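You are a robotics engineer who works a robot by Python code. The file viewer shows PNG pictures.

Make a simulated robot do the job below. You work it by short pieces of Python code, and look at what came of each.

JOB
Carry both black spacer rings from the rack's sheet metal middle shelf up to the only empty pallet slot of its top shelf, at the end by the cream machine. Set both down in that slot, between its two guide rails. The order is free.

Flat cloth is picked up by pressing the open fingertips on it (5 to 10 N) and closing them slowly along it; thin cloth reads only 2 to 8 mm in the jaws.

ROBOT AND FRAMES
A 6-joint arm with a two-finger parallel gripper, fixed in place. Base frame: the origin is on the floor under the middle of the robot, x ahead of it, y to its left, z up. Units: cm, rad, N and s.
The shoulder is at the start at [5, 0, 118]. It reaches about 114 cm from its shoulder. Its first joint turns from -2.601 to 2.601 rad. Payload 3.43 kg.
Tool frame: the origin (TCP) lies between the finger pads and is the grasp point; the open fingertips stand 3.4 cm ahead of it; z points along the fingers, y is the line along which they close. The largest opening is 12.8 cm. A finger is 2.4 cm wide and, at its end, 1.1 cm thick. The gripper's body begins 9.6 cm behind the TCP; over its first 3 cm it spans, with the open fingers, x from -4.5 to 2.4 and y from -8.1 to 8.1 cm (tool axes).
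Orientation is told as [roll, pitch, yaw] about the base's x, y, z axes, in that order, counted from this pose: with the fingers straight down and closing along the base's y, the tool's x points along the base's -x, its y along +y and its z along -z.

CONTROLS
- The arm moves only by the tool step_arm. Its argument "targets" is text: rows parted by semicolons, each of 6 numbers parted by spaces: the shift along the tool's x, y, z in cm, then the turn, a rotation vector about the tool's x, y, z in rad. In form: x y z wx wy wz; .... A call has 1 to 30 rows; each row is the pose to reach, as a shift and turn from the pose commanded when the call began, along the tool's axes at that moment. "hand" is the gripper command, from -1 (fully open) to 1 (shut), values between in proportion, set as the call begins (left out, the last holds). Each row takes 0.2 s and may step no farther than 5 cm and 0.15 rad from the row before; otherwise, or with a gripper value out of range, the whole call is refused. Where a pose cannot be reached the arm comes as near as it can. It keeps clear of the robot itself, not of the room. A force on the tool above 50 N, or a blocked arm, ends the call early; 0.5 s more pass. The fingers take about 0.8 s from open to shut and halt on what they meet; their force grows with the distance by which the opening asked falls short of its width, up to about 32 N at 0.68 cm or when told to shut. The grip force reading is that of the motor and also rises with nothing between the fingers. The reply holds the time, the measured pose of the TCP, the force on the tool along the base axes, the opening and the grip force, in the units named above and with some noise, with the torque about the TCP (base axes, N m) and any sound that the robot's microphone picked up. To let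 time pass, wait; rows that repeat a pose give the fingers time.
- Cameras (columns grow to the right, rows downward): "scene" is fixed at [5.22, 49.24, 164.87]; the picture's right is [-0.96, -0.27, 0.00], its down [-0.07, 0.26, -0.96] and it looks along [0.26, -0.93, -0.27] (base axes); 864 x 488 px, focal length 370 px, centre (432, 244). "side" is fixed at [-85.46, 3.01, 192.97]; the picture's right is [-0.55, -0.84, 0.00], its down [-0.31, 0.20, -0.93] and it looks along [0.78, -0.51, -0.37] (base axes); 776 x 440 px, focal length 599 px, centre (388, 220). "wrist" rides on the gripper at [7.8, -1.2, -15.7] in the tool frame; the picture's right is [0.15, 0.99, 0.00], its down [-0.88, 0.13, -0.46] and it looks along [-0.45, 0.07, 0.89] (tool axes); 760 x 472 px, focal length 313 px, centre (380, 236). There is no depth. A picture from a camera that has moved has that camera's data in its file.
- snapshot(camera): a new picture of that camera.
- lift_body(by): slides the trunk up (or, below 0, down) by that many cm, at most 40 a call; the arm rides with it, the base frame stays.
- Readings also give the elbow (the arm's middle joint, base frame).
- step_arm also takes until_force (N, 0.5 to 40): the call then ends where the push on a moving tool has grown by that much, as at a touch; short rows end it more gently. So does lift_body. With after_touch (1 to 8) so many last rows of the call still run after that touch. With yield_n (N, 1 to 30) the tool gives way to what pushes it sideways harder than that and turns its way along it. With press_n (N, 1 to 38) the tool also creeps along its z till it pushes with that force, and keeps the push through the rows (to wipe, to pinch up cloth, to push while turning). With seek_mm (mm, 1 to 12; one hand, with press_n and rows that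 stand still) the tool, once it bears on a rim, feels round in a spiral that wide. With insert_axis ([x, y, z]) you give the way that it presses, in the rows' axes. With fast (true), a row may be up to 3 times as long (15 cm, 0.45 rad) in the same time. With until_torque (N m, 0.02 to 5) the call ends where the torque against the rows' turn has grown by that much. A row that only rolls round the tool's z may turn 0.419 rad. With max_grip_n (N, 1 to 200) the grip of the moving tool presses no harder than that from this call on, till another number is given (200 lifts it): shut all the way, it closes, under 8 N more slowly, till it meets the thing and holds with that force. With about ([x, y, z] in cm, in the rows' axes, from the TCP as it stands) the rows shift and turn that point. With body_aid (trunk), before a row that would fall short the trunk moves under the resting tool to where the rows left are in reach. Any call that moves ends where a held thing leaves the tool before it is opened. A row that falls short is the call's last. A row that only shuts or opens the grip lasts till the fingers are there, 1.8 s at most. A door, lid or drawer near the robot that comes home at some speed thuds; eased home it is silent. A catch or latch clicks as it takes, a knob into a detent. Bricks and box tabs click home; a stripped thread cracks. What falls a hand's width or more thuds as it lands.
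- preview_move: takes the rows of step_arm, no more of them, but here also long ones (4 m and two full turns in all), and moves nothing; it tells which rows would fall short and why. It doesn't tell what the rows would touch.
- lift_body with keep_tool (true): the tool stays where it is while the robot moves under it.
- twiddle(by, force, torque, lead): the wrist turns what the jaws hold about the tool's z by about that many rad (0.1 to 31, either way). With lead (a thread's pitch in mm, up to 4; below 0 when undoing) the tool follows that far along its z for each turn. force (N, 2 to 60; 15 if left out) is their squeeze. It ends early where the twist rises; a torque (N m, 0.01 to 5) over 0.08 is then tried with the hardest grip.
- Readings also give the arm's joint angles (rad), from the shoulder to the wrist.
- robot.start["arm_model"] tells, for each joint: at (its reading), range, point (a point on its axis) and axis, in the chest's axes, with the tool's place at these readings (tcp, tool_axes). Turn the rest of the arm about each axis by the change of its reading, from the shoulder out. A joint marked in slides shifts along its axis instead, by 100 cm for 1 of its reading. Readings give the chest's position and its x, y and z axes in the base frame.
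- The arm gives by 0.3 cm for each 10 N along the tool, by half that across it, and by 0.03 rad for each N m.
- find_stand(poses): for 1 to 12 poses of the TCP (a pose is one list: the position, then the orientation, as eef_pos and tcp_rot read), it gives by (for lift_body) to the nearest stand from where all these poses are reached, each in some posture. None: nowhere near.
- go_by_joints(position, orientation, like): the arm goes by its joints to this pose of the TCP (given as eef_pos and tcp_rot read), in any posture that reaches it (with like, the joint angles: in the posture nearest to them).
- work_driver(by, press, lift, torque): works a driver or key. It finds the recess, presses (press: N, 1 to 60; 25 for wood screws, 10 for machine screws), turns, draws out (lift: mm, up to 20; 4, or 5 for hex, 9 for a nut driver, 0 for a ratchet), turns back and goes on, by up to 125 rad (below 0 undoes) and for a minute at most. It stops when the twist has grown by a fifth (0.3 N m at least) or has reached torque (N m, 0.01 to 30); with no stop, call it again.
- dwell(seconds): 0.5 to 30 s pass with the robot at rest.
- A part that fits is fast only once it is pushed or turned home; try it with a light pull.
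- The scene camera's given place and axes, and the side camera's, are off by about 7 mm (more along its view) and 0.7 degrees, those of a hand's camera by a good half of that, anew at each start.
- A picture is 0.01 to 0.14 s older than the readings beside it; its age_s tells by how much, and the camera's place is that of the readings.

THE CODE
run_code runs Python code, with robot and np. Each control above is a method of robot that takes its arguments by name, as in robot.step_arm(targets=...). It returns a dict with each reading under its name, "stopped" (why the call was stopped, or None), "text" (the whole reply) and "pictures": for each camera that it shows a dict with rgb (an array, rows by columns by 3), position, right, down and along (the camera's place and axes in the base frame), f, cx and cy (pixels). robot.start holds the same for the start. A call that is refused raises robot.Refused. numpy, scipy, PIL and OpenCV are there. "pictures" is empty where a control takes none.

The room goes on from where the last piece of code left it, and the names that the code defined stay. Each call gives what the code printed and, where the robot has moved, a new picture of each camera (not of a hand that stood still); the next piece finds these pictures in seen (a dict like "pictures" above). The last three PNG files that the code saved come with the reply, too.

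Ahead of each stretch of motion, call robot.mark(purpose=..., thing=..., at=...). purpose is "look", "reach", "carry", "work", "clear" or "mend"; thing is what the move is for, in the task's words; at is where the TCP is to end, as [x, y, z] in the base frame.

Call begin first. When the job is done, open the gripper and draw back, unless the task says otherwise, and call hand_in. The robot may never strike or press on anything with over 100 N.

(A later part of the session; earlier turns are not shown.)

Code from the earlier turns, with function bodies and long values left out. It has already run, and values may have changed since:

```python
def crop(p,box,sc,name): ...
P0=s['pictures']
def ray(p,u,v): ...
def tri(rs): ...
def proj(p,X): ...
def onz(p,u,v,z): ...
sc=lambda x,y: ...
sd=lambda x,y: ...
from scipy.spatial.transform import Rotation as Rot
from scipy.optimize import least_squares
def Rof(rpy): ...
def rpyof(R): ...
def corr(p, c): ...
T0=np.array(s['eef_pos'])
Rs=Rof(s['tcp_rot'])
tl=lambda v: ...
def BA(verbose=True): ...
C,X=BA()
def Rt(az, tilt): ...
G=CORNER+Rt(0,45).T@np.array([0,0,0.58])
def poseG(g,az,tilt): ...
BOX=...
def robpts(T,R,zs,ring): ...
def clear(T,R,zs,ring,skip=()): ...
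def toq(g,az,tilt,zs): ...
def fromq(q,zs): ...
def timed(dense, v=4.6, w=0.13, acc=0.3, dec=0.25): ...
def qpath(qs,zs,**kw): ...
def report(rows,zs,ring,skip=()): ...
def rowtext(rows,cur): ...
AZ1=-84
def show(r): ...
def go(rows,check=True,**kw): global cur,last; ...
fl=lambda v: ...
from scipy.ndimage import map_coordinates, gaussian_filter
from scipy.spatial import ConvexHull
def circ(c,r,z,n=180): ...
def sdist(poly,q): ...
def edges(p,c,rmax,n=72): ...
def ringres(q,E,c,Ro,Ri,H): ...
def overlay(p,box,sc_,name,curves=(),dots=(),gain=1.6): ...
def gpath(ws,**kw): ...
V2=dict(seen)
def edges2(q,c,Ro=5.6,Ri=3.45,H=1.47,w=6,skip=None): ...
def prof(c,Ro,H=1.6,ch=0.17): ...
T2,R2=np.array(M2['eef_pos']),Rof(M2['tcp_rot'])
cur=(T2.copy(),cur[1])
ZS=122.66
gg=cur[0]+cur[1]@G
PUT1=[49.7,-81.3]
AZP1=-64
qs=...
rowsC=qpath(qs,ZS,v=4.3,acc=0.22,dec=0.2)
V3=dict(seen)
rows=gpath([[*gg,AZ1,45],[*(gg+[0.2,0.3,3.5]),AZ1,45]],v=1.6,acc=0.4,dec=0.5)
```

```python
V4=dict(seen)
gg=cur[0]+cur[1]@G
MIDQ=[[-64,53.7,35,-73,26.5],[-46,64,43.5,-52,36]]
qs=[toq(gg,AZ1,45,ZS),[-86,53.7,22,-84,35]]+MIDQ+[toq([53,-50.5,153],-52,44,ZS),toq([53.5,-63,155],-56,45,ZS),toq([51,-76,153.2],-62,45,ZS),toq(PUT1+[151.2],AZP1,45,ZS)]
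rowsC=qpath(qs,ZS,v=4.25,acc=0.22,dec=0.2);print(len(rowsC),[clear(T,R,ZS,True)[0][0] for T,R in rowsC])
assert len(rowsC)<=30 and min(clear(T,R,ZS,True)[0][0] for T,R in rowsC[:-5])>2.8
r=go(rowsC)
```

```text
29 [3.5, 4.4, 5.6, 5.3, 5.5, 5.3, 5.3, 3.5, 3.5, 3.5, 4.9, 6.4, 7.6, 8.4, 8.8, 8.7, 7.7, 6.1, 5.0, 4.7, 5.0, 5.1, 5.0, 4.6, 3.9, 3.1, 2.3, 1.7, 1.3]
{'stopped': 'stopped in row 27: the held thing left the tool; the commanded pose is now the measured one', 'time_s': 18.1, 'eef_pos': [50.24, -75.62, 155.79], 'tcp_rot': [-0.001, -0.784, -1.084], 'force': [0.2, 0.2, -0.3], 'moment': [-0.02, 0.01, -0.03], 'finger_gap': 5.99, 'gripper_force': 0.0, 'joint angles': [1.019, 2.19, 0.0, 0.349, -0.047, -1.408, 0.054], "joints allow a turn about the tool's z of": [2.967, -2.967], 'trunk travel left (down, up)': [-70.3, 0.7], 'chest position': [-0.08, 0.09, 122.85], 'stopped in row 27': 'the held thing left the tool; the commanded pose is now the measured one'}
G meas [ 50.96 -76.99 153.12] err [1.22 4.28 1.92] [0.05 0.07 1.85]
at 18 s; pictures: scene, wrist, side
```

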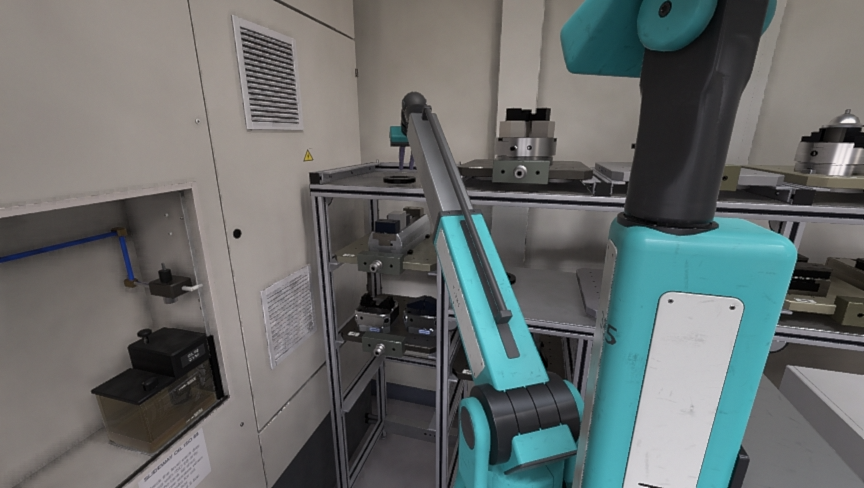

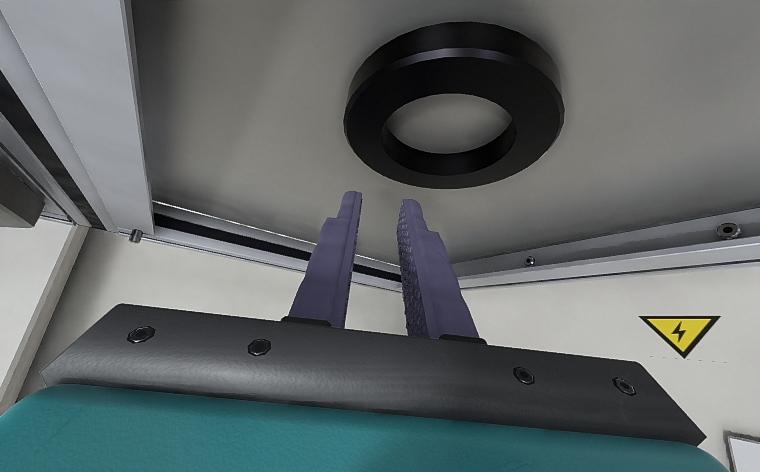

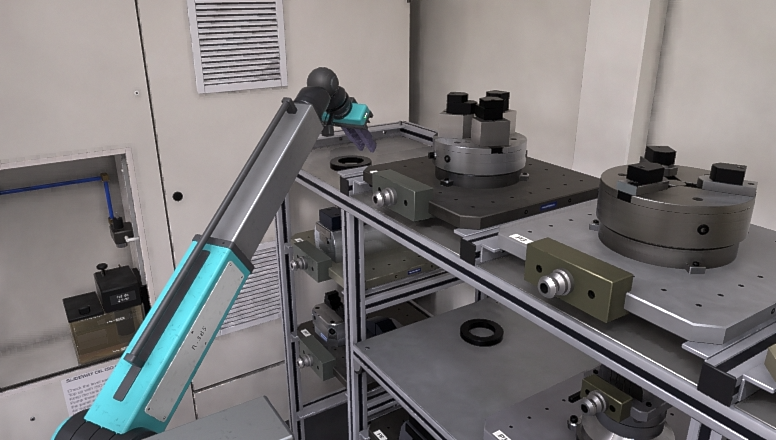

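```python
V5=dict(seen);M5=r;print(r['text'])
def fitring(p,c0,Ro=5.75,H=1.78,w=6,it=3,mask=None):
    q=corr(p,C['wrist']);c=np.array(c0,float)
    for i in range(it):
        out=edges2(q,c,Ro=Ro,H=H-0.15,w=w if i==0 else 3)
        if mask is not None: out=out[mask(out)]
        o=least_squares(lambda x:sdist(proj(q,prof(x,Ro,H)),out),c,loss='soft_l1',f_scale=0.5);c=o.x
    return c,np.std(o.fun),out,q
E5=edges(V5['wrist'],(450,123),130);q5=corr(V5['wrist'],C['wrist'])
o=least_squares(lambda x:ringres(q5,E5,x[:3],5.75,x[3],x[4]),[52,-71,149.7,3.5,1.6],loss='soft_l1');print(o.x,np.std(o.fun))
c5,e,out,q=fitring(V5['wrist'],o.x[:3]);print(c5,e)
# subpixel edges of ring along image columns, before / after the lift
for nm,V in(('open',V2),('shut',V3),('lifted',V4)):
    g=gaussian_filter(V['wrist']['rgb'].astype(float).mean(2)[:,370:392],0.7);res=[]
    for v0 in(141,175,193,216,245):
        vs=[]
        for cidx in range(g.shape[1]):
            t=np.arange(v0-4,v0+4,0.02);val=map_coordinates(g,[t,np.full_like(t,cidx)],order=3);vs.append(t[np.abs(np.gradient(val)).argmax()])
        res.append(np.mean(vs))
    print(nm,np.array(res))
zt=c5[2]-0.89
for nm,uv,z in(('lipL near',(128,5),zt+3.7),('lipL far',(153,232),zt+3.7),('lipR',(755,237),zt+3.4),('lipR2',(470,278),zt+3.4),('webR',(755,203),zt),('back',(160,202),zt)):
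    print(nm,onz(q5,*uv,z))
overlay(V5['side'],(270,60,440,210),7,'a.png',gain=1.2)
overlay(V5['wrist'],(280,170,500,350),5,'b.png',gain=1.2)
overlay(V4['wrist'],(230,120,550,280),4,'c.png',gain=2)
```

```text
time_s: 18.1
eef_pos: [50.24, -75.62, 155.79]
tcp_rot: [-0.001, -0.784, -1.084]
force: [0.2, 0.2, -0.3]
moment: [-0.02, 0.01, -0.03]
finger_gap: 5.99
gripper_force: 0.0
joint angles: [1.019, 2.19, 0.0, 0.349, -0.047, -1.408, 0.054]
elbow: [37.57, -52.98, 167.39]
joints allow a turn about the tool's z of: [2.967, -2.967]
trunk travel left (down, up): [-70.3, 0.7]
chest position: [-0.08, 0.09, 122.85]
chest axes: [[1.0, 0.0, 0.0001], [0.0, 1.0, -0.0004], [-0.0001, 0.0004, 1.0]]
stopped in row 27: the held thing left the tool; the commanded pose is now the measured one
[ 52.08 -72.7  149.35   3.52   1.54] 1.6207588354257731
[ 52.03 -72.65 149.39] 0.4848755712700338
open [140.95 174.71 193.45 215.19 244.62]
shut [140.85 174.63 193.37 215.16 244.62]
lifted [140.73 174.45 193.29 215.26 244.7 ]
lipL near [ 38.18 -72.2  152.2 ]
lipL far [  37.88 -104.65  152.2 ]
lipR [ 73.04 -64.73 151.9 ]
lipR2 [ 74.28 -90.27 151.9 ]
webR [ 75.81 -64.54 148.5 ]
back [  37.54 -104.82  148.5 ]
at 18 s; pictures: a.png, b.png, c.png
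```

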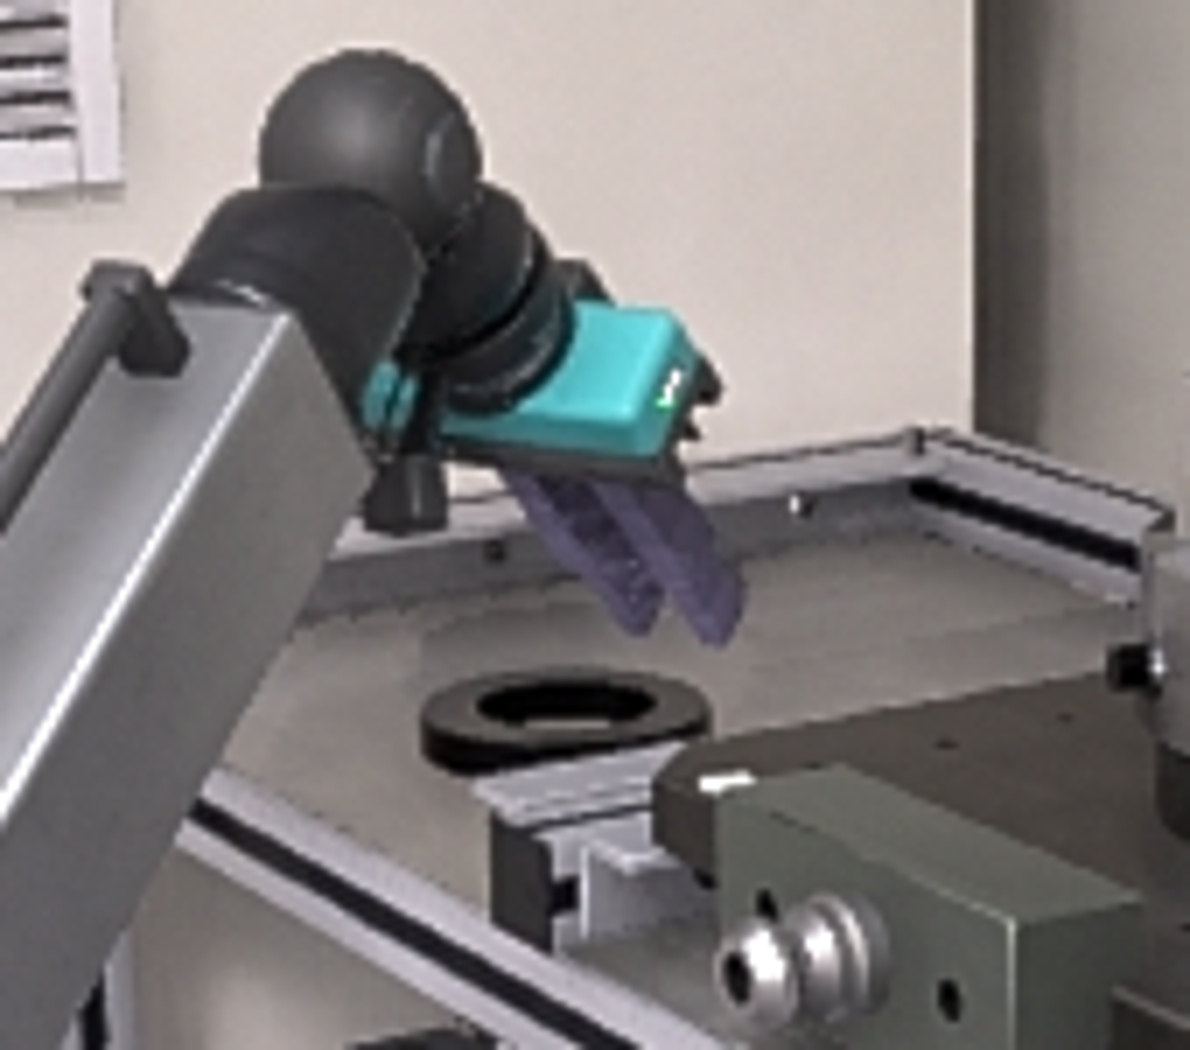

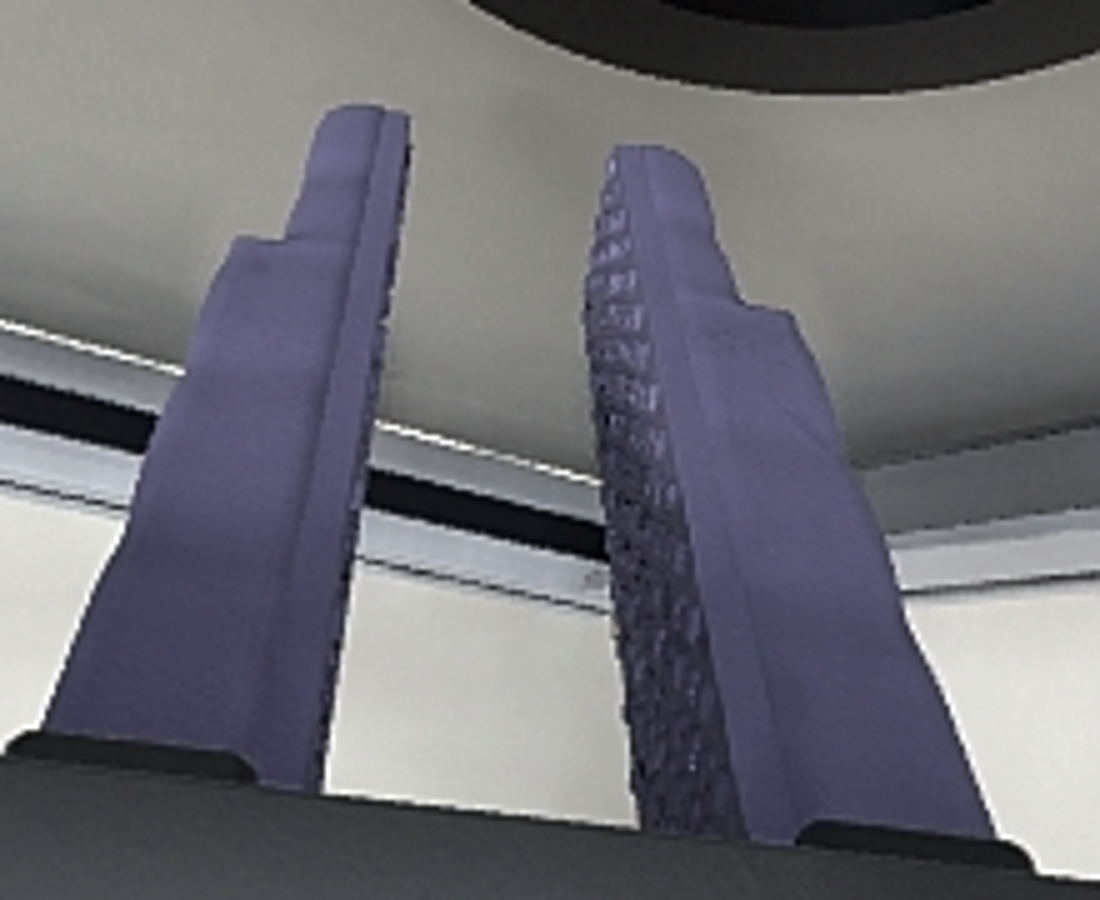

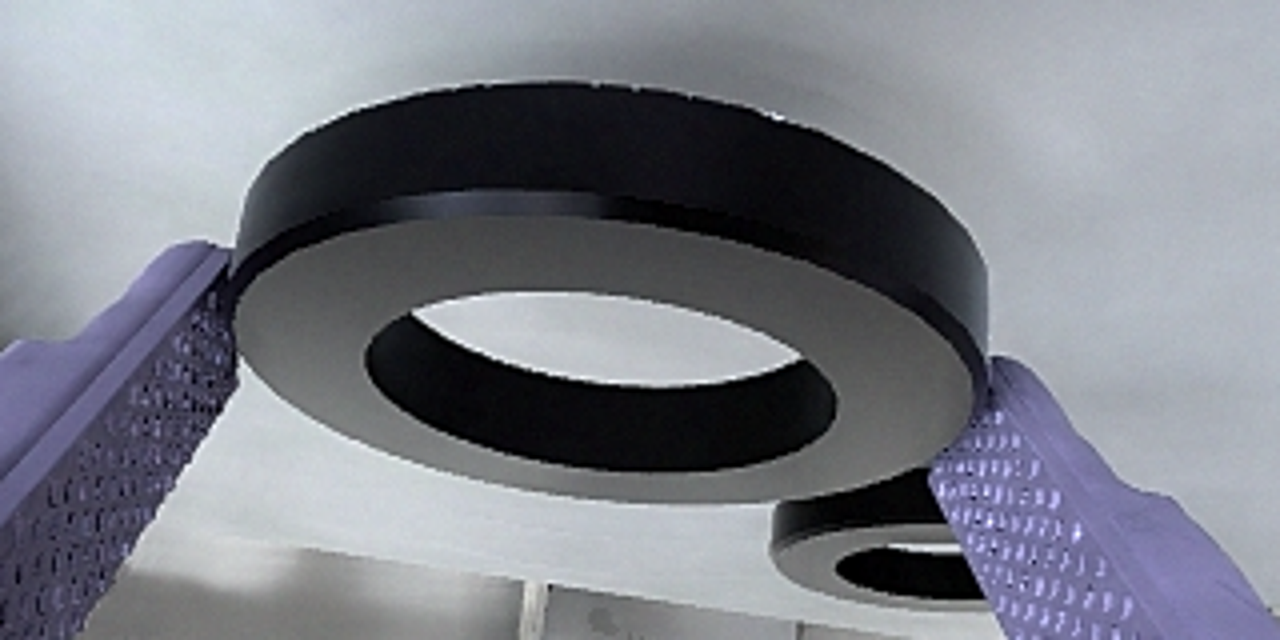

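```python
def snapavg(n=6):
    ps=[robot.snapshot(camera='wrist') for i in range(n)]
    W=[p['pictures']['wrist'] for p in ps];q=dict(W[-1])
    q['rgb']=np.mean([w['rgb'] for w in W],0)
    for k in('position','right','down','along'): q[k]=np.mean([w[k] for w in W],0)
    q['sd']=np.std([w['position'] for w in W],0)
    return q
A5=snapavg();print(A5['position'],A5['sd'])
for Ro in(5.65,5.75): print(Ro,fitring(A5,c5,Ro=Ro,H=1.78*Ro/5.75)[:2])
cur=(np.array(M5['eef_pos']),Rof(M5['tcp_rot']));gg=cur[0]+cur[1]@G;az=np.degrees(M5['tcp_rot'][2])
robot.mark(purpose='mend',thing='slipped black spacer ring',at=fl(poseG([52,-72.55,149.3],az,45)[0]))
rows=gpath([[*gg,az,44.92],[51.8,-73.4,152.6,az,45],[51.98,-72.55,151.7,az,45]],v=1.0,acc=0.5,dec=0.4);print(len(rows))
r=go(rows,hand=-1);M6=r
A6=snapavg()
for Ro in(5.65,5.75): print(Ro,fitring(A6,c5,Ro=Ro,H=1.78*Ro/5.75)[:2])
```

```text
[ 41.45 -61.57 161.45] [0. 0. 0.]
5.65 (array([ 51.89, -72.67, 149.6 ]), np.float64(0.26552667548321596))
5.75 (array([ 52.07, -72.87, 149.4 ]), np.float64(0.2681916091679611))
7
{'stopped': None, 'time_s': 20.3, 'eef_pos': [51.28, -71.14, 154.25], 'tcp_rot': [0.003, -0.785, -1.089], 'force': [0.2, 0.1, -0.7], 'moment': [-0.02, -0.03, -0.02], 'finger_gap': 12.83, 'gripper_force': 0.0, 'joint angles': [0.97, 2.197, 0.0, 0.314, -0.082, -1.415, 0.096], "joints allow a turn about the tool's z of": [2.793, -2.967], 'trunk travel left (down, up)': [-70.3, 0.7], 'chest position': [-0.08, 0.05, 122.84]}
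G meas [ 52.01 -72.51 151.58] err [ 0.03  0.04 -0.12] [ 0.08 -0.1  -0.16]
5.65 (array([ 51.84, -72.63, 149.76]), np.float64(0.32819281992090193))
5.75 (array([ 52.01, -72.91, 149.58]), np.float64(0.33254772052622394))
at 20 s; pictures: scene, wrist, side
```

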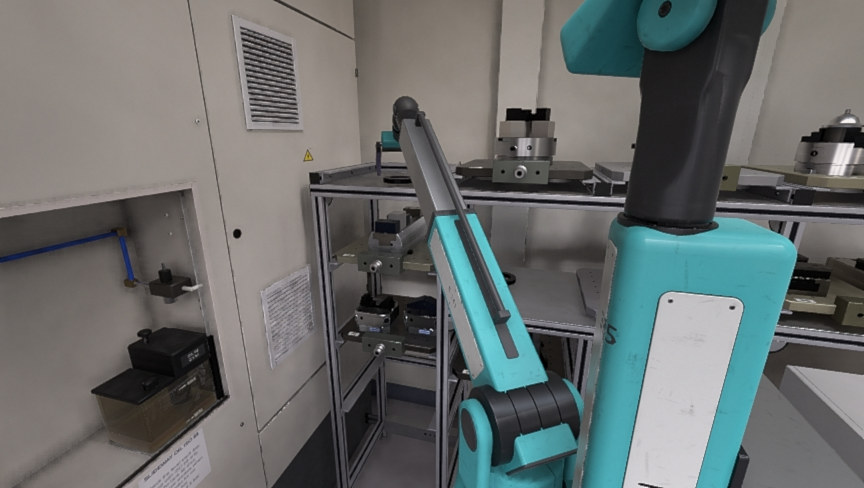

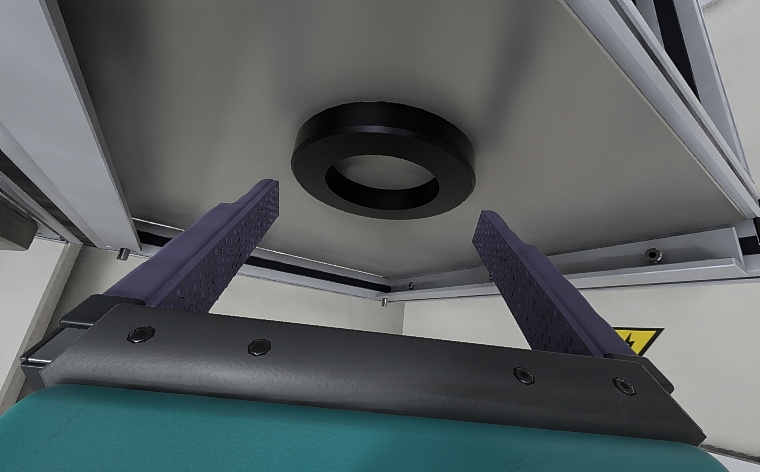

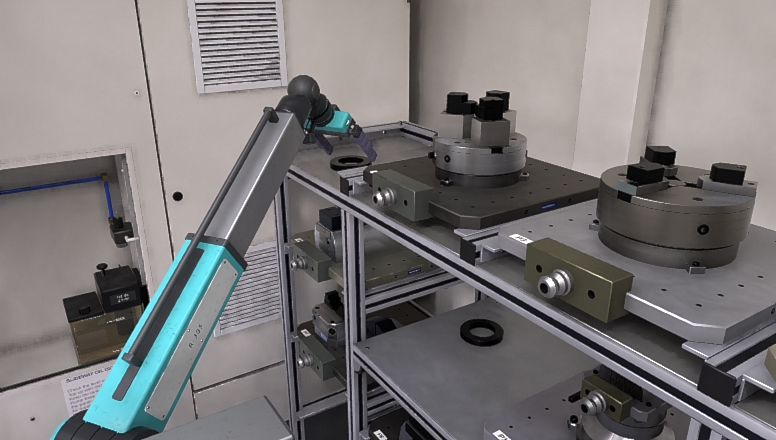

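```python
V6=dict(seen)
gx=[51.92,-72.76]
rows=[poseG([51.95,-72.66,151.25],az,45)]+[poseG(gx+[z],az,45) for z in(150.8,150.35,149.95,149.65,149.45,149.3,149.15,149.0,148.88,148.76)]
r=go(rows,until_force=3);M7=r
A7=snapavg()
for Ro in(5.65,5.75): print(Ro,fitring(A7,[51.93,-72.77,149.55],Ro=Ro,H=1.78*Ro/5.75,w=5)[:2])
print(A7['position'],Rof(r['tcp_rot']).T@(A7['position']-r['eef_pos']))
overlay(A7,(230,120,550,280),4,'c.png',gain=2)
```

```text
{'stopped': "stopped in row 9: the force on the tool changed by as much as was asked; the commanded pose now lies on the row's line, as far along as the tool got", 'time_s': 22.6, 'eef_pos': [50.96, -71.41, 152.04], 'tcp_rot': [0.001, -0.784, -1.086], 'force': [-0.7, 0.3, 0.4], 'moment': [-0.02, 0.06, 0.04], 'finger_gap': 12.83, 'gripper_force': 0.1, 'joint angles': [0.974, 2.175, 0.0, 0.302, -0.08, -1.393, 0.094], "joints allow a turn about the tool's z of": [2.793, -2.967], 'trunk travel left (down, up)': [-70.3, 0.7], 'chest position': [-0.07, 0.05, 122.84], 'stopped in row 9': "the force on the tool changed by as much as was asked; the commanded pose now lies on the row's line, as far along as the tool got"}
G meas [ 51.69 -72.78 149.37] err [-0.23 -0.02  0.61] [ 0.09  0.   -0.07]
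5.65 (array([ 51.76, -72.64, 149.59]), np.float64(0.3601062233517243))
5.75 (array([ 51.93, -72.91, 149.45]), np.float64(0.34854774087515905))
[ 42.31 -57.3  157.66] [  7.73  -1.06 -15.64]
at 23 s; pictures: scene, wrist, side, c.png
```

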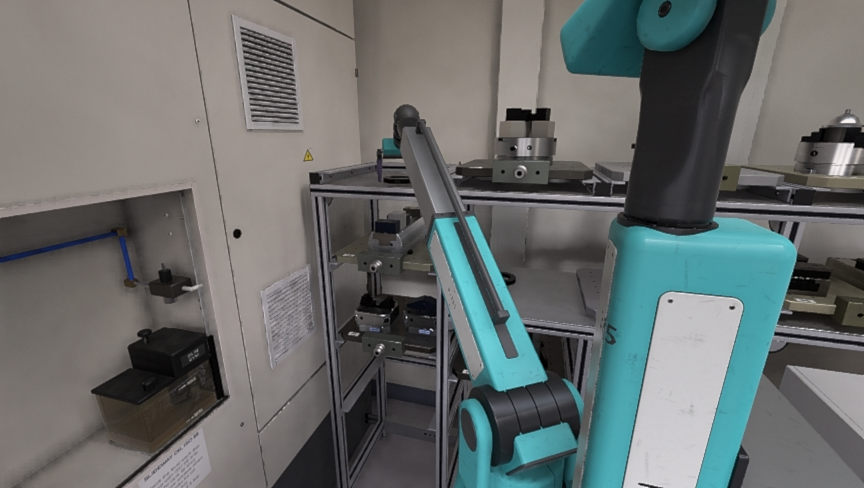

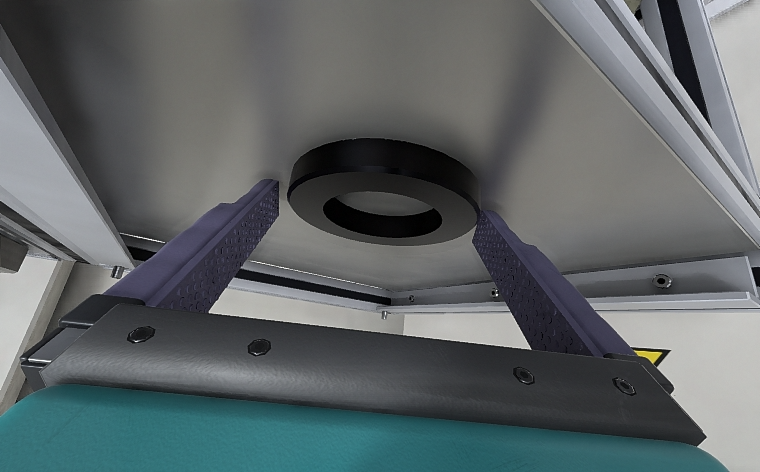

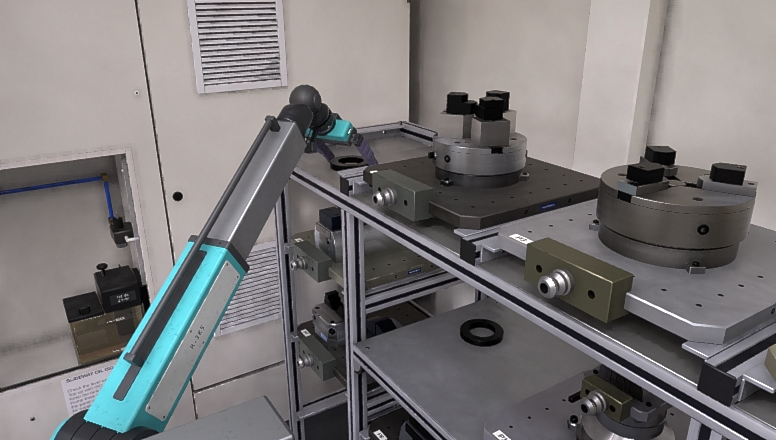

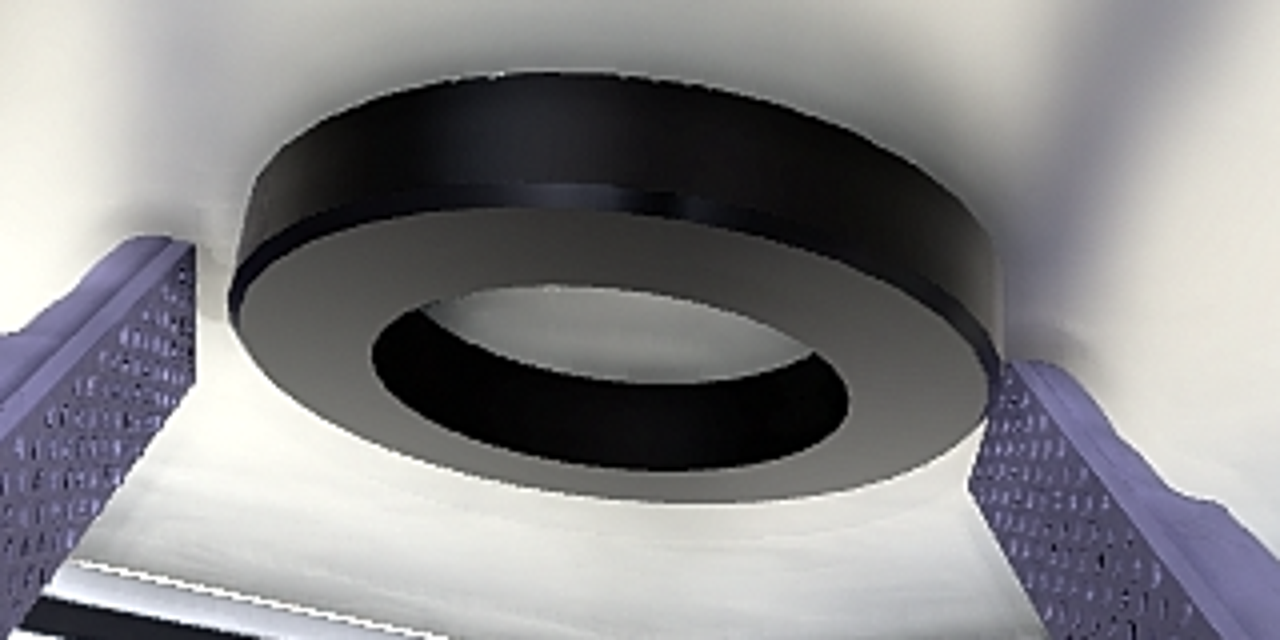

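```python
def inhand(p,guess=None):
    # ring pose in the hand camera's frame, told in the axes of a level grasp (forward, left, up) relative to G
    q=dict(Qref);q['rgb']=p['rgb']
    x=np.zeros(4) if guess is None else np.array(guess,float)
    def P(x): return (prof([0,0,0],5.65,1.75)@Rot.from_euler('y',x[3]).as_matrix().T)+x[:3]
    g=gaussian_filter(np.asarray(p['rgb'],float).mean(2),0.6)
    for it in range(3):
        Pp=proj(q,P(x));Pp=Pp[ConvexHull(Pp).vertices];out=[]
        for i in range(0,len(Pp),2):
            t=Pp[(i+1)%len(Pp)]-Pp[i-1];n=np.array([t[1],-t[0]])/np.linalg.norm(t)
            u,v=Pp[i]
            if (u<297 and 176<v<218) or (u>455 and 204<v<245): continue
            w=7 if it==0 else 3;tt=np.arange(-w,w,0.05);uv=Pp[i]+tt[:,None]*n
            out.append(uv[np.gradient(map_coordinates(g,[uv[:,1]-.5,uv[:,0]-.5],order=3)).argmax()])
        out=np.array(out);o=least_squares(lambda x:sdist(proj(q,P(x)),out),x,loss='soft_l1',f_scale=.4);x=o.x
    return np.round(x[:3],3).tolist(),round(float(np.degrees(x[3])),2),round(float(np.median(np.abs(o.fun))),2)
qq=corr(P0['wrist'],C['wrist']);Tr,Rr=poseG([0,0,0],0,45);Mx=Rr@Rs.T
Qref=dict(qq);Qref['position']=Tr+Mx@(qq['position']-T0)
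for k in('right','down','along'):Qref[k]=Mx@qq[k]
print('first grasp',inhand(V3['wrist']),inhand(V4['wrist']));print('now',inhand(A7))
gg=cur[0]+cur[1]@G;cur=poseG(gg,az,45)
robot.mark(purpose='mend',thing='slipped black spacer ring',at=fl(poseG(PUT1+[149.35],AZP1,45)[0]))
r=go([cur],check=False,hand=1);A8=snapavg(2);print('shut',inhand(A8))
assert 11.1<r['finger_gap']<11.8
rows=gpath([[*gg,az,45],[*(gg+[-0.05,-0.3,1.0]),az,45],[50.7,-77,150.8,-63,45],PUT1+[150.3,AZP1,45]],v=1.5,acc=0.34,dec=0.34);print(len(rows))
r=go(rows);A9=snapavg(2);print('moved',inhand(A9))
```

```text
first grasp ([0.057, 0.004, 0.187], 0.12, 0.1) ([0.083, 0.0, 0.169], 0.04, 0.15)
now ([-0.11, 0.108, 0.173], -0.13, 0.15)
{'stopped': None, 'time_s': 23.7, 'eef_pos': [51.12, -71.29, 152.03], 'tcp_rot': [0.001, -0.784, -1.086], 'force': [0.3, -0.1, 0.7], 'mean force': [0.53, -0.04, 0.75], 'moment': [-0.03, -0.01, 0.01], 'finger_gap': 11.59, 'gripper_force': 32.2, 'joint angles': [0.976, 2.175, 0.0, 0.302, -0.079, -1.395, 0.093], "joints allow a turn about the tool's z of": [2.793, -2.967], 'trunk travel left (down, up)': [-70.3, 0.7], 'chest position': [-0.07, 0.05, 122.84]}
G meas [ 51.85 -72.66 149.36] err [ 0.16  0.12 -0.01] [ 0.09  0.   -0.07]
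shut ([-0.018, -0.005, 0.171], -0.18, 0.15)
9
{'stopped': None, 'time_s': 26.6, 'eef_pos': [49.29, -79.99, 152.87], 'tcp_rot': [-0.003, -0.78, -1.117], 'force': [0.2, -0.3, -7.5], 'moment': [0.1, 0.05, 0.0], 'finger_gap': 11.59, 'gripper_force': 32.4, 'joint angles': [1.051, 2.143, 0.0, 0.36, -0.051, -1.363, 0.056], "joints allow a turn about the tool's z of": [2.967, -2.967], 'trunk travel left (down, up)': [-70.3, 0.7], 'chest position': [-0.02, -0.13, 122.75]}
G meas [ 49.96 -81.38 150.19] err [ 0.27 -0.09 -0.1 ] [ 0.22  0.25 -0.12]
moved ([-0.018, -0.002, 0.171], -0.21, 0.14)
at 27 s; pictures: scene, wrist, side
```

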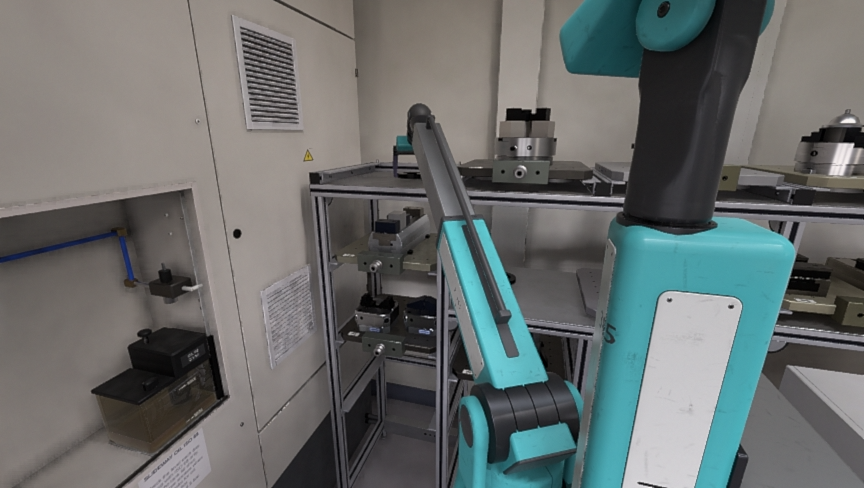

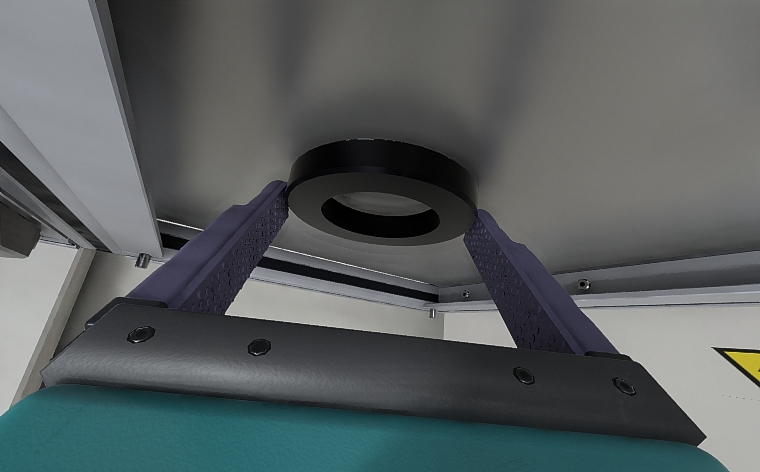

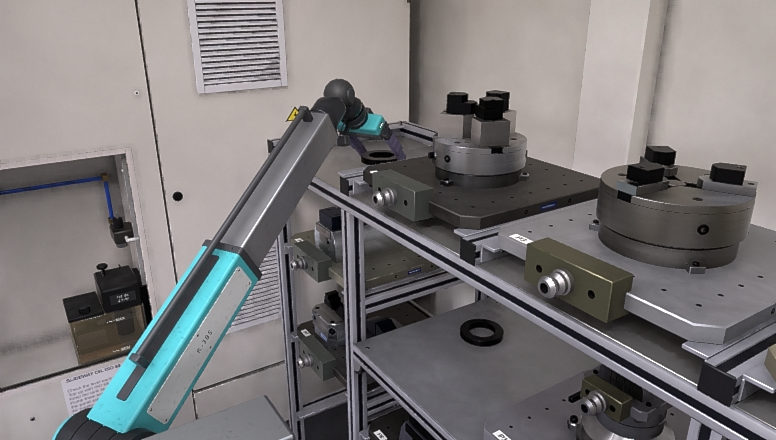

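```python
rows=[poseG(PUT1+[z],AZP1,45) for z in(150.0,149.75,149.55,149.4,149.28,149.16,149.04,148.92)]
r=go(rows,until_force=5)
assert r['force'][2]>-5 or r['stopped']
robot.mark(purpose='clear',thing='first black spacer ring',at=fl(poseG([53,-50.5,153],-52,44)[0]))
r=go([cur],check=False,hand=-1)
gg=cur[0]+cur[1]@G;cur=poseG(gg,AZP1,45)
BOX['top']=([-150,-105,144.6],[79,-60,148.8]);BOX['mid']=([-100,-105,0],[30.5,-60,108.8]);BOX['rbay']=([30.4,-105,0],[79,-60,148.8])
AZ2=-83
fw=np.array([np.cos(np.radians(AZP1)),np.sin(np.radians(AZP1)),0])
qs=[toq(gg,AZP1,45,ZS),toq(gg-2.5*fw+[0,0,2.8],AZP1,45,ZS),toq([49.5,-68,154.5],-60,45,ZS),toq([50,-54,152.8],-54,44,ZS),[-49,64,42.5,-54,36],[-65,53.9,32,-71,27],[-82,54.2,19,-82,33],toq([14.7,-74,114.8],AZ2,43,ZS),toq([15.95,-89.2,112.6],AZ2,45,ZS)]
rowsB=qpath(qs,ZS,v=4.9,acc=0.3,dec=0.3);print(len(rowsB));report(rowsB,ZS,False)
print(robot.preview_move(targets=rowtext(rowsB[:30],cur))['text'])
```

```text
{'stopped': "stopped in row 7: the force on the tool changed by as much as was asked; the commanded pose now lies on the row's line, as far along as the tool got", 'time_s': 28.5, 'eef_pos': [49.24, -79.86, 152.16], 'tcp_rot': [0.0, -0.784, -1.118], 'force': [0.1, 0.2, -5.0], 'moment': [0.07, -0.07, -0.01], 'finger_gap': 11.59, 'gripper_force': 32.4, 'joint angles': [1.052, 2.135, 0.0, 0.354, -0.047, -1.353, 0.058], "joints allow a turn about the tool's z of": [2.967, -2.967], 'trunk travel left (down, up)': [-70.3, 0.7], 'chest position': [-0.03, -0.11, 122.75], 'stopped in row 7': "the force on the tool changed by as much as was asked; the commanded pose now lies on the row's line, as far along as the tool got"}
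G meas [ 49.92 -81.26 149.49] err [0.22 0.04 0.57] [ 0.07  0.04 -0.06]
{'stopped': None, 'time_s': 29.7, 'eef_pos': [49.22, -79.82, 152.08], 'tcp_rot': [0.0, -0.784, -1.118], 'force': [-0.1, -0.5, -0.2], 'mean force': [0.52, -0.04, -0.82], 'moment': [0.02, 0.03, 0.03], 'finger_gap': 12.8, 'gripper_force': 0.1, 'joint angles': [1.052, 2.135, 0.0, 0.354, -0.049, -1.351, 0.058], "joints allow a turn about the tool's z of": [2.967, -2.967], 'trunk travel left (down, up)': [-70.3, 0.7], 'chest position': [-0.04, -0.04, 122.69]}
G meas [ 49.9  -81.22 149.41] err [-0.02  0.04 -0.08] [0. 0. 0.]
26
[ 49.52 -80.5  150.62] [ -0. -45. -64.] (1.2, 'rbay', 'finger') 87.4 33.3 78.4
[ 48.7  -78.65 152.59] [  0. -45. -64.] (3.1, 'railL', 'finger') 86.9 35.1 80.2
[ 48.71 -74.68 153.99] [  0. -45. -63.] (4.0, 'railL', 'finger') 84.9 37.2 82.3
[ 49.32 -69.94 154.42] [  0. -45. -61.] (4.8, 'railL', 'finger') 82.3 39.0 84.1
[ 49.84 -65.23 154.64] [  0. -45. -59.] (5.3, 'top', 'finger') 79.6 40.8 85.9
[ 50.52 -60.5  154.68] [  0. -45. -57.] (5.3, 'top', 'finger') 77.2 42.5 87.9
[ 50.64 -55.8  153.95] [ -0. -44. -54.] (4.6, 'top', 'finger') 74.2 44.0 89.8
[ 48.89 -52.69 150.9 ] [ -0. -43. -54.] (3.3, 'top', 'finger') 70.3 44.2 91.4
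[ 46.97 -50.4  147.11] [ -0. -40. -54.] (3.7, 'rbay', 'finger') 67.1 43.5 94.1
[ 45.11 -48.22 143.12] [ -0. -36. -54.] (5.9, 'rbay', 'finger') 64.0 42.5 96.6
[ 42.51 -47.46 139.15] [  0. -33. -56.] (6.7, 'rbay', 'finger') 61.0 41.0 97.8
[ 39.26 -47.88 135.62] [  0. -31. -59.] (6.6, 'rbay', 'finger') 58.5 39.2 98.2
[ 35.81 -48.78 132.42] [ -0. -29. -62.] (6.0, 'rbay', 'finger') 56.5 37.3 98.1
[ 32.25 -50.07 129.45] [  0. -28. -66.] (6.7, 'rbay', 'finger') 54.9 35.1 97.4
[ 28.84 -52.02 126.8 ] [  0. -27. -70.] (7.5, 'top', 'body') 53.9 32.6 95.7
[ 25.68 -54.85 124.66] [  0. -27. -73.] (5.4, 'rbay', 'finger') 53.9 29.9 92.8
[ 22.26 -57.6  122.77] [  0. -28. -76.] (2.3, 'rbay', 'finger') 53.9 27.4 89.4
[ 18.75 -60.24 120.86] [ -0. -29. -79.] (3.9, 'rbay', 'finger') 54.0 24.8 85.6
[ 15.45 -62.93 118.66] [  0. -31. -81.] (5.6, 'top', 'wrist') 54.1 21.7 80.7
[ 14.14 -66.44 116.  ] [ -0. -35. -82.] (5.1, 'top', 'wrist') 54.5 17.6 72.8
[ 14.49 -71.42 115.26] [ -0. -41. -83.] (4.9, 'top', 'wrist') 56.4 14.4 63.5
[ 14.86 -76.08 114.17] [ -0. -44. -83.] (4.8, 'mid', 'finger') 59.5 11.7 58.0
[ 15.24 -80.69 113.17] [ -0. -44. -83.] (3.8, 'mid', 'finger') 63.5 9.7 55.3
[ 15.6  -84.96 112.66] [ -0. -45. -83.] (3.3, 'mid', 'finger') 67.5 8.6 53.7
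[ 15.83 -87.78 112.57] [  0. -45. -83.] (3.2, 'mid', 'finger') 70.2 8.2 53.2
[ 15.95 -89.2  112.6 ] [ -0. -45. -83.] (3.2, 'mid', 'finger') 71.6 8.0 53.0
every row is in reach
at 30 s; pictures: scene, wrist, side
```

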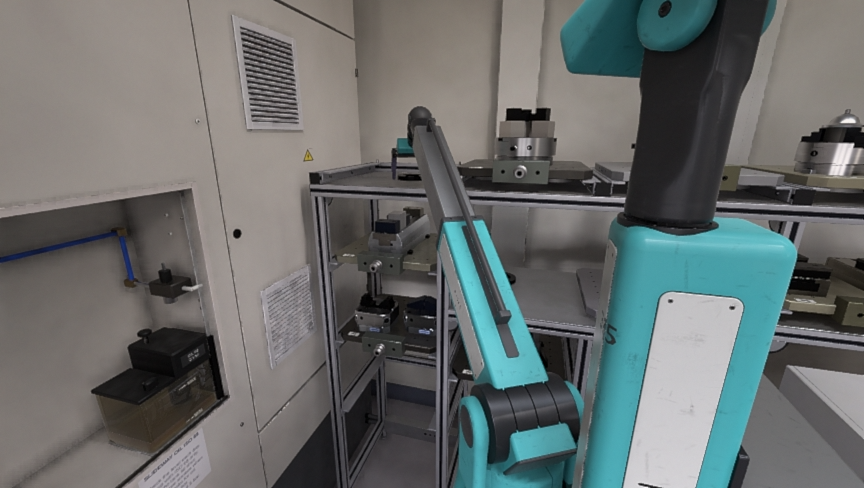

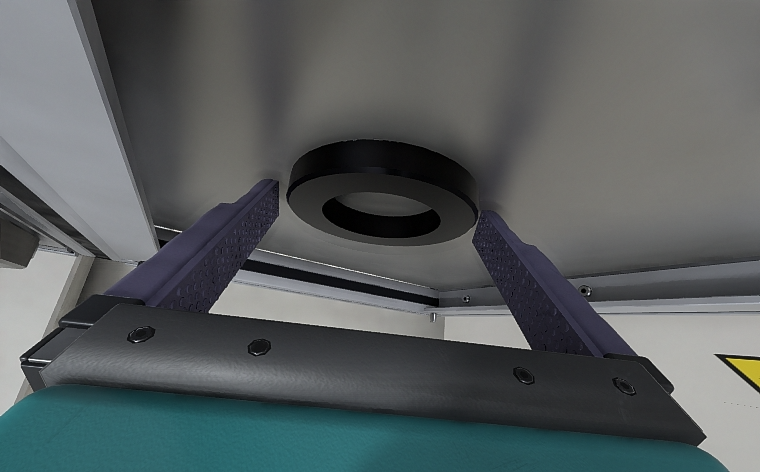

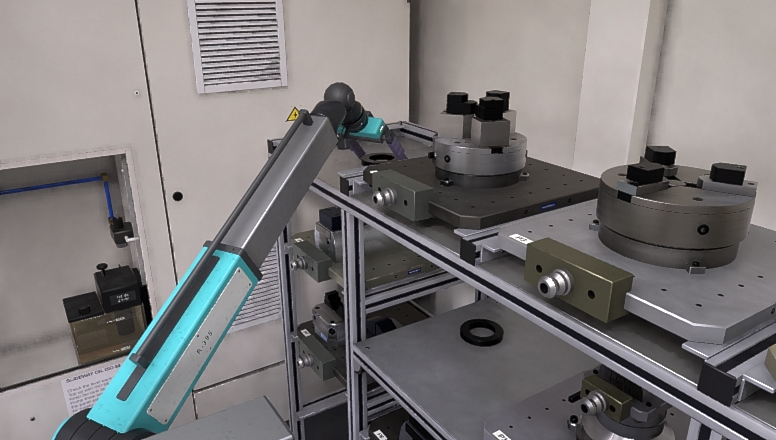

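```python
qs=[toq(gg,AZP1,45,ZS),toq(gg-2.5*fw+[0,0,2.8],AZP1,45,ZS),toq([49.5,-68,154.5],-60,45,ZS),toq([50.5,-52.5,152.6],-54,43.5,ZS),[-49,63.5,42,-55,34],[-65,53.7,32,-73,24],[-83,54,20,-84,31],toq([14.0,-74,114.8],AZ2,43,ZS),toq([15.95,-89.4,112.4],AZ2,45,ZS)]
rowsB=qpath(qs,ZS,v=4.7,acc=0.3,dec=0.3);cl=[clear(T,R,ZS,False)[0][0] for T,R in rowsB];print(len(rowsB),cl)
assert len(rowsB)<=30 and min(cl[2:-4])>3.2
robot.mark(purpose='reach',thing='far black spacer ring',at=fl(poseG([16.1,-90.3,109.4],AZ2,45)[0]))
r=go(rowsB);M10=r
A10=snapavg(3);c10,e,out,q=fitring(A10,[16.1,-90.3,109.65],Ro=5.65,H=1.75,w=9);print(c10,e)
overlay(A10,(260,70,520,240),4,'c.png',[proj(q,circ(c10,5.65,c10[2]+h*.7)) for h in(-1,1)],out,gain=2)
```

```text
27 [1.2, 3.1, 4.0, 4.8, 5.2, 5.3, 4.9, 4.4, 4.0, 5.6, 6.8, 7.1, 7.0, 7.3, 8.7, 8.0, 5.0, 3.7, 5.7, 5.4, 4.9, 4.8, 4.6, 3.6, 3.1, 3.0, 3.0]
{'stopped': None, 'time_s': 35.6, 'eef_pos': [15.97, -87.92, 115.08], 'tcp_rot': [0.001, -0.779, -1.453], 'force': [-0.1, 0.4, 0.6], 'moment': [0.0, -0.01, -0.04], 'finger_gap': 12.8, 'gripper_force': 0.1, 'joint angles': [1.447, 1.707, 0.0, 0.201, -0.003, -0.929, 0.005], "joints allow a turn about the tool's z of": [2.967, -2.967], 'trunk travel left (down, up)': [-70.3, 0.7], 'chest position': [-0.04, -0.05, 122.69]}
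G meas [ 16.15 -89.45 112.4 ] err [ 0.21 -0.06  0.01] [ 0.37  0.   -0.21]
[ 15.99 -90.49 109.61] 0.36758801670511676
at 36 s; pictures: scene, wrist, side, c.png
```

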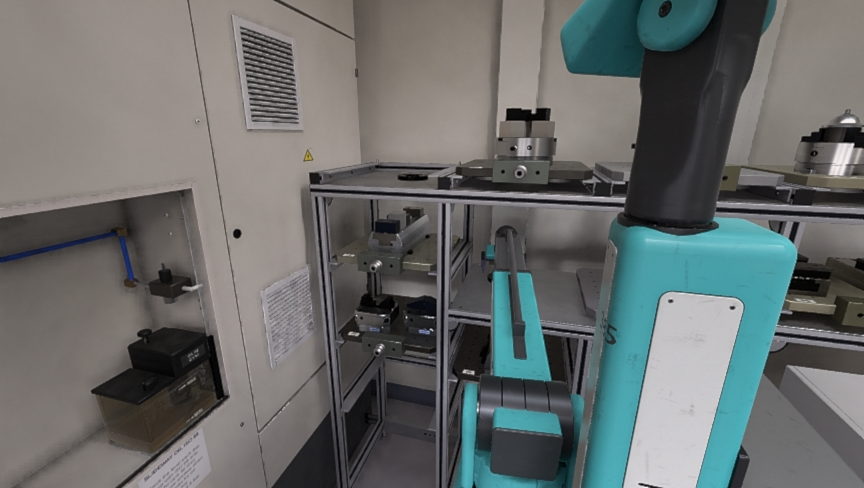

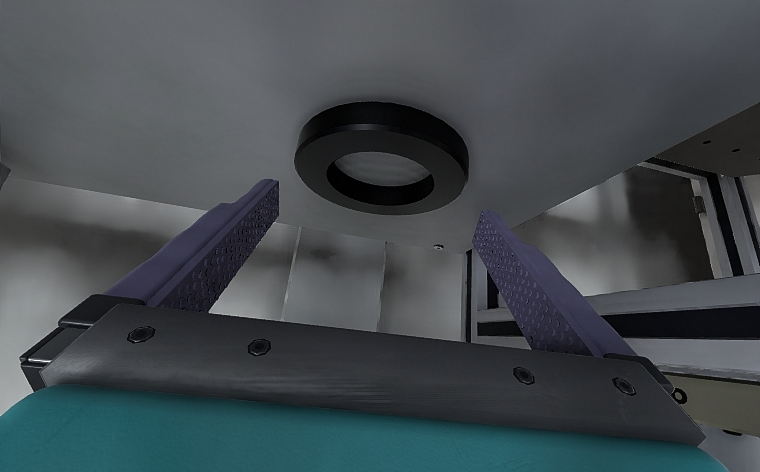

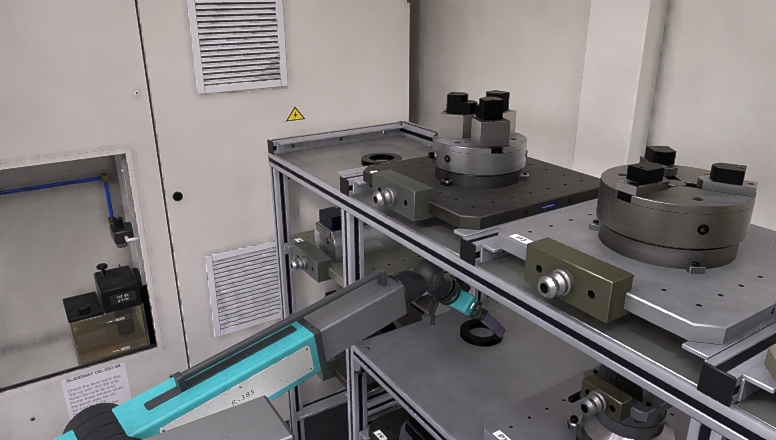

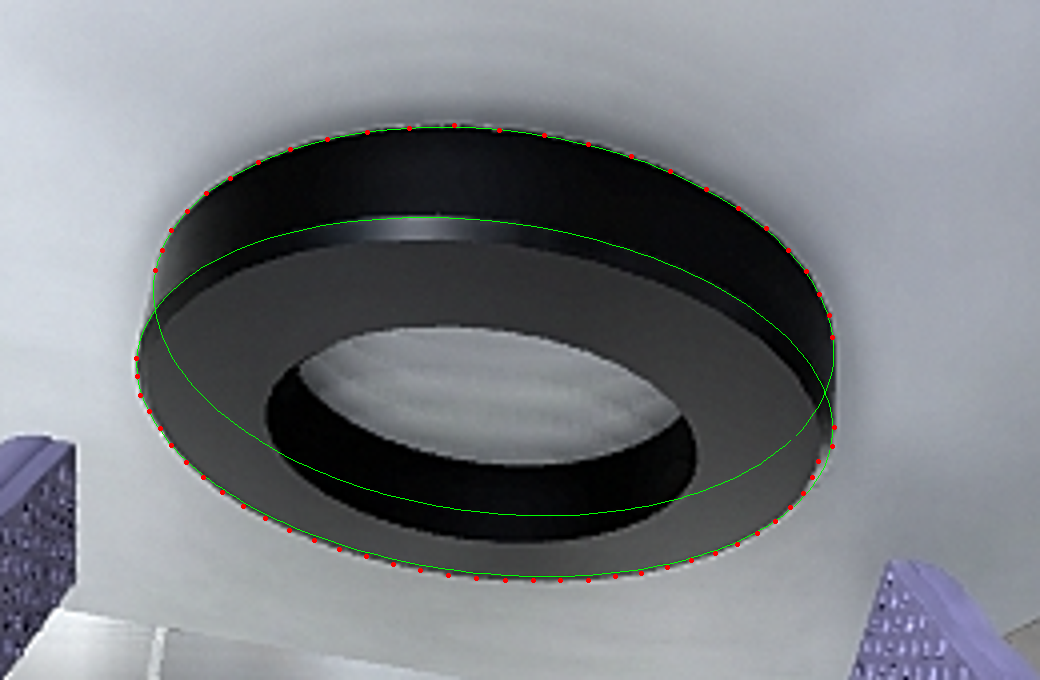

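```python
gx=[16.0,-90.5]
rows=[poseG([15.96,-89.65,112.2],AZ2,45),poseG([15.98,-90.0,111.85],AZ2,45),poseG([15.99,-90.28,111.45],AZ2,45),poseG([16,-90.45,111.0],AZ2,45)]+[poseG(gx+[z],AZ2,45) for z in(110.52,110.08,109.75,109.55,109.4,109.27,109.15,109.03,108.9)]
r=go(rows,until_force=3)
A11=snapavg(3);print(inhand(A11))
```

```text
{'stopped': "stopped in row 12: the force on the tool changed by as much as was asked; the commanded pose now lies on the row's line, as far along as the tool got", 'time_s': 38.4, 'eef_pos': [15.71, -88.95, 112.07], 'tcp_rot': [0.0, -0.78, -1.449], 'force': [0.6, 1.0, 0.5], 'moment': [-0.01, 0.05, 0.02], 'finger_gap': 12.8, 'gripper_force': 0.0, 'joint angles': [1.45, 1.665, 0.0, 0.206, 0.0, -0.885, 0.0], "joints allow a turn about the tool's z of": [2.967, -2.967], 'trunk travel left (down, up)': [-70.3, 0.7], 'chest position': [-0.05, -0.04, 122.69], 'stopped in row 12': "the force on the tool changed by as much as was asked; the commanded pose now lies on the row's line, as far along as the tool got"}
G meas [ 15.9  -90.48 109.39] err [-0.1   0.01  0.5 ] [ 0.31  0.04 -0.02]
([0.093, 0.124, 0.188], -0.34, 0.14)
at 38 s; pictures: scene, wrist, side
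```

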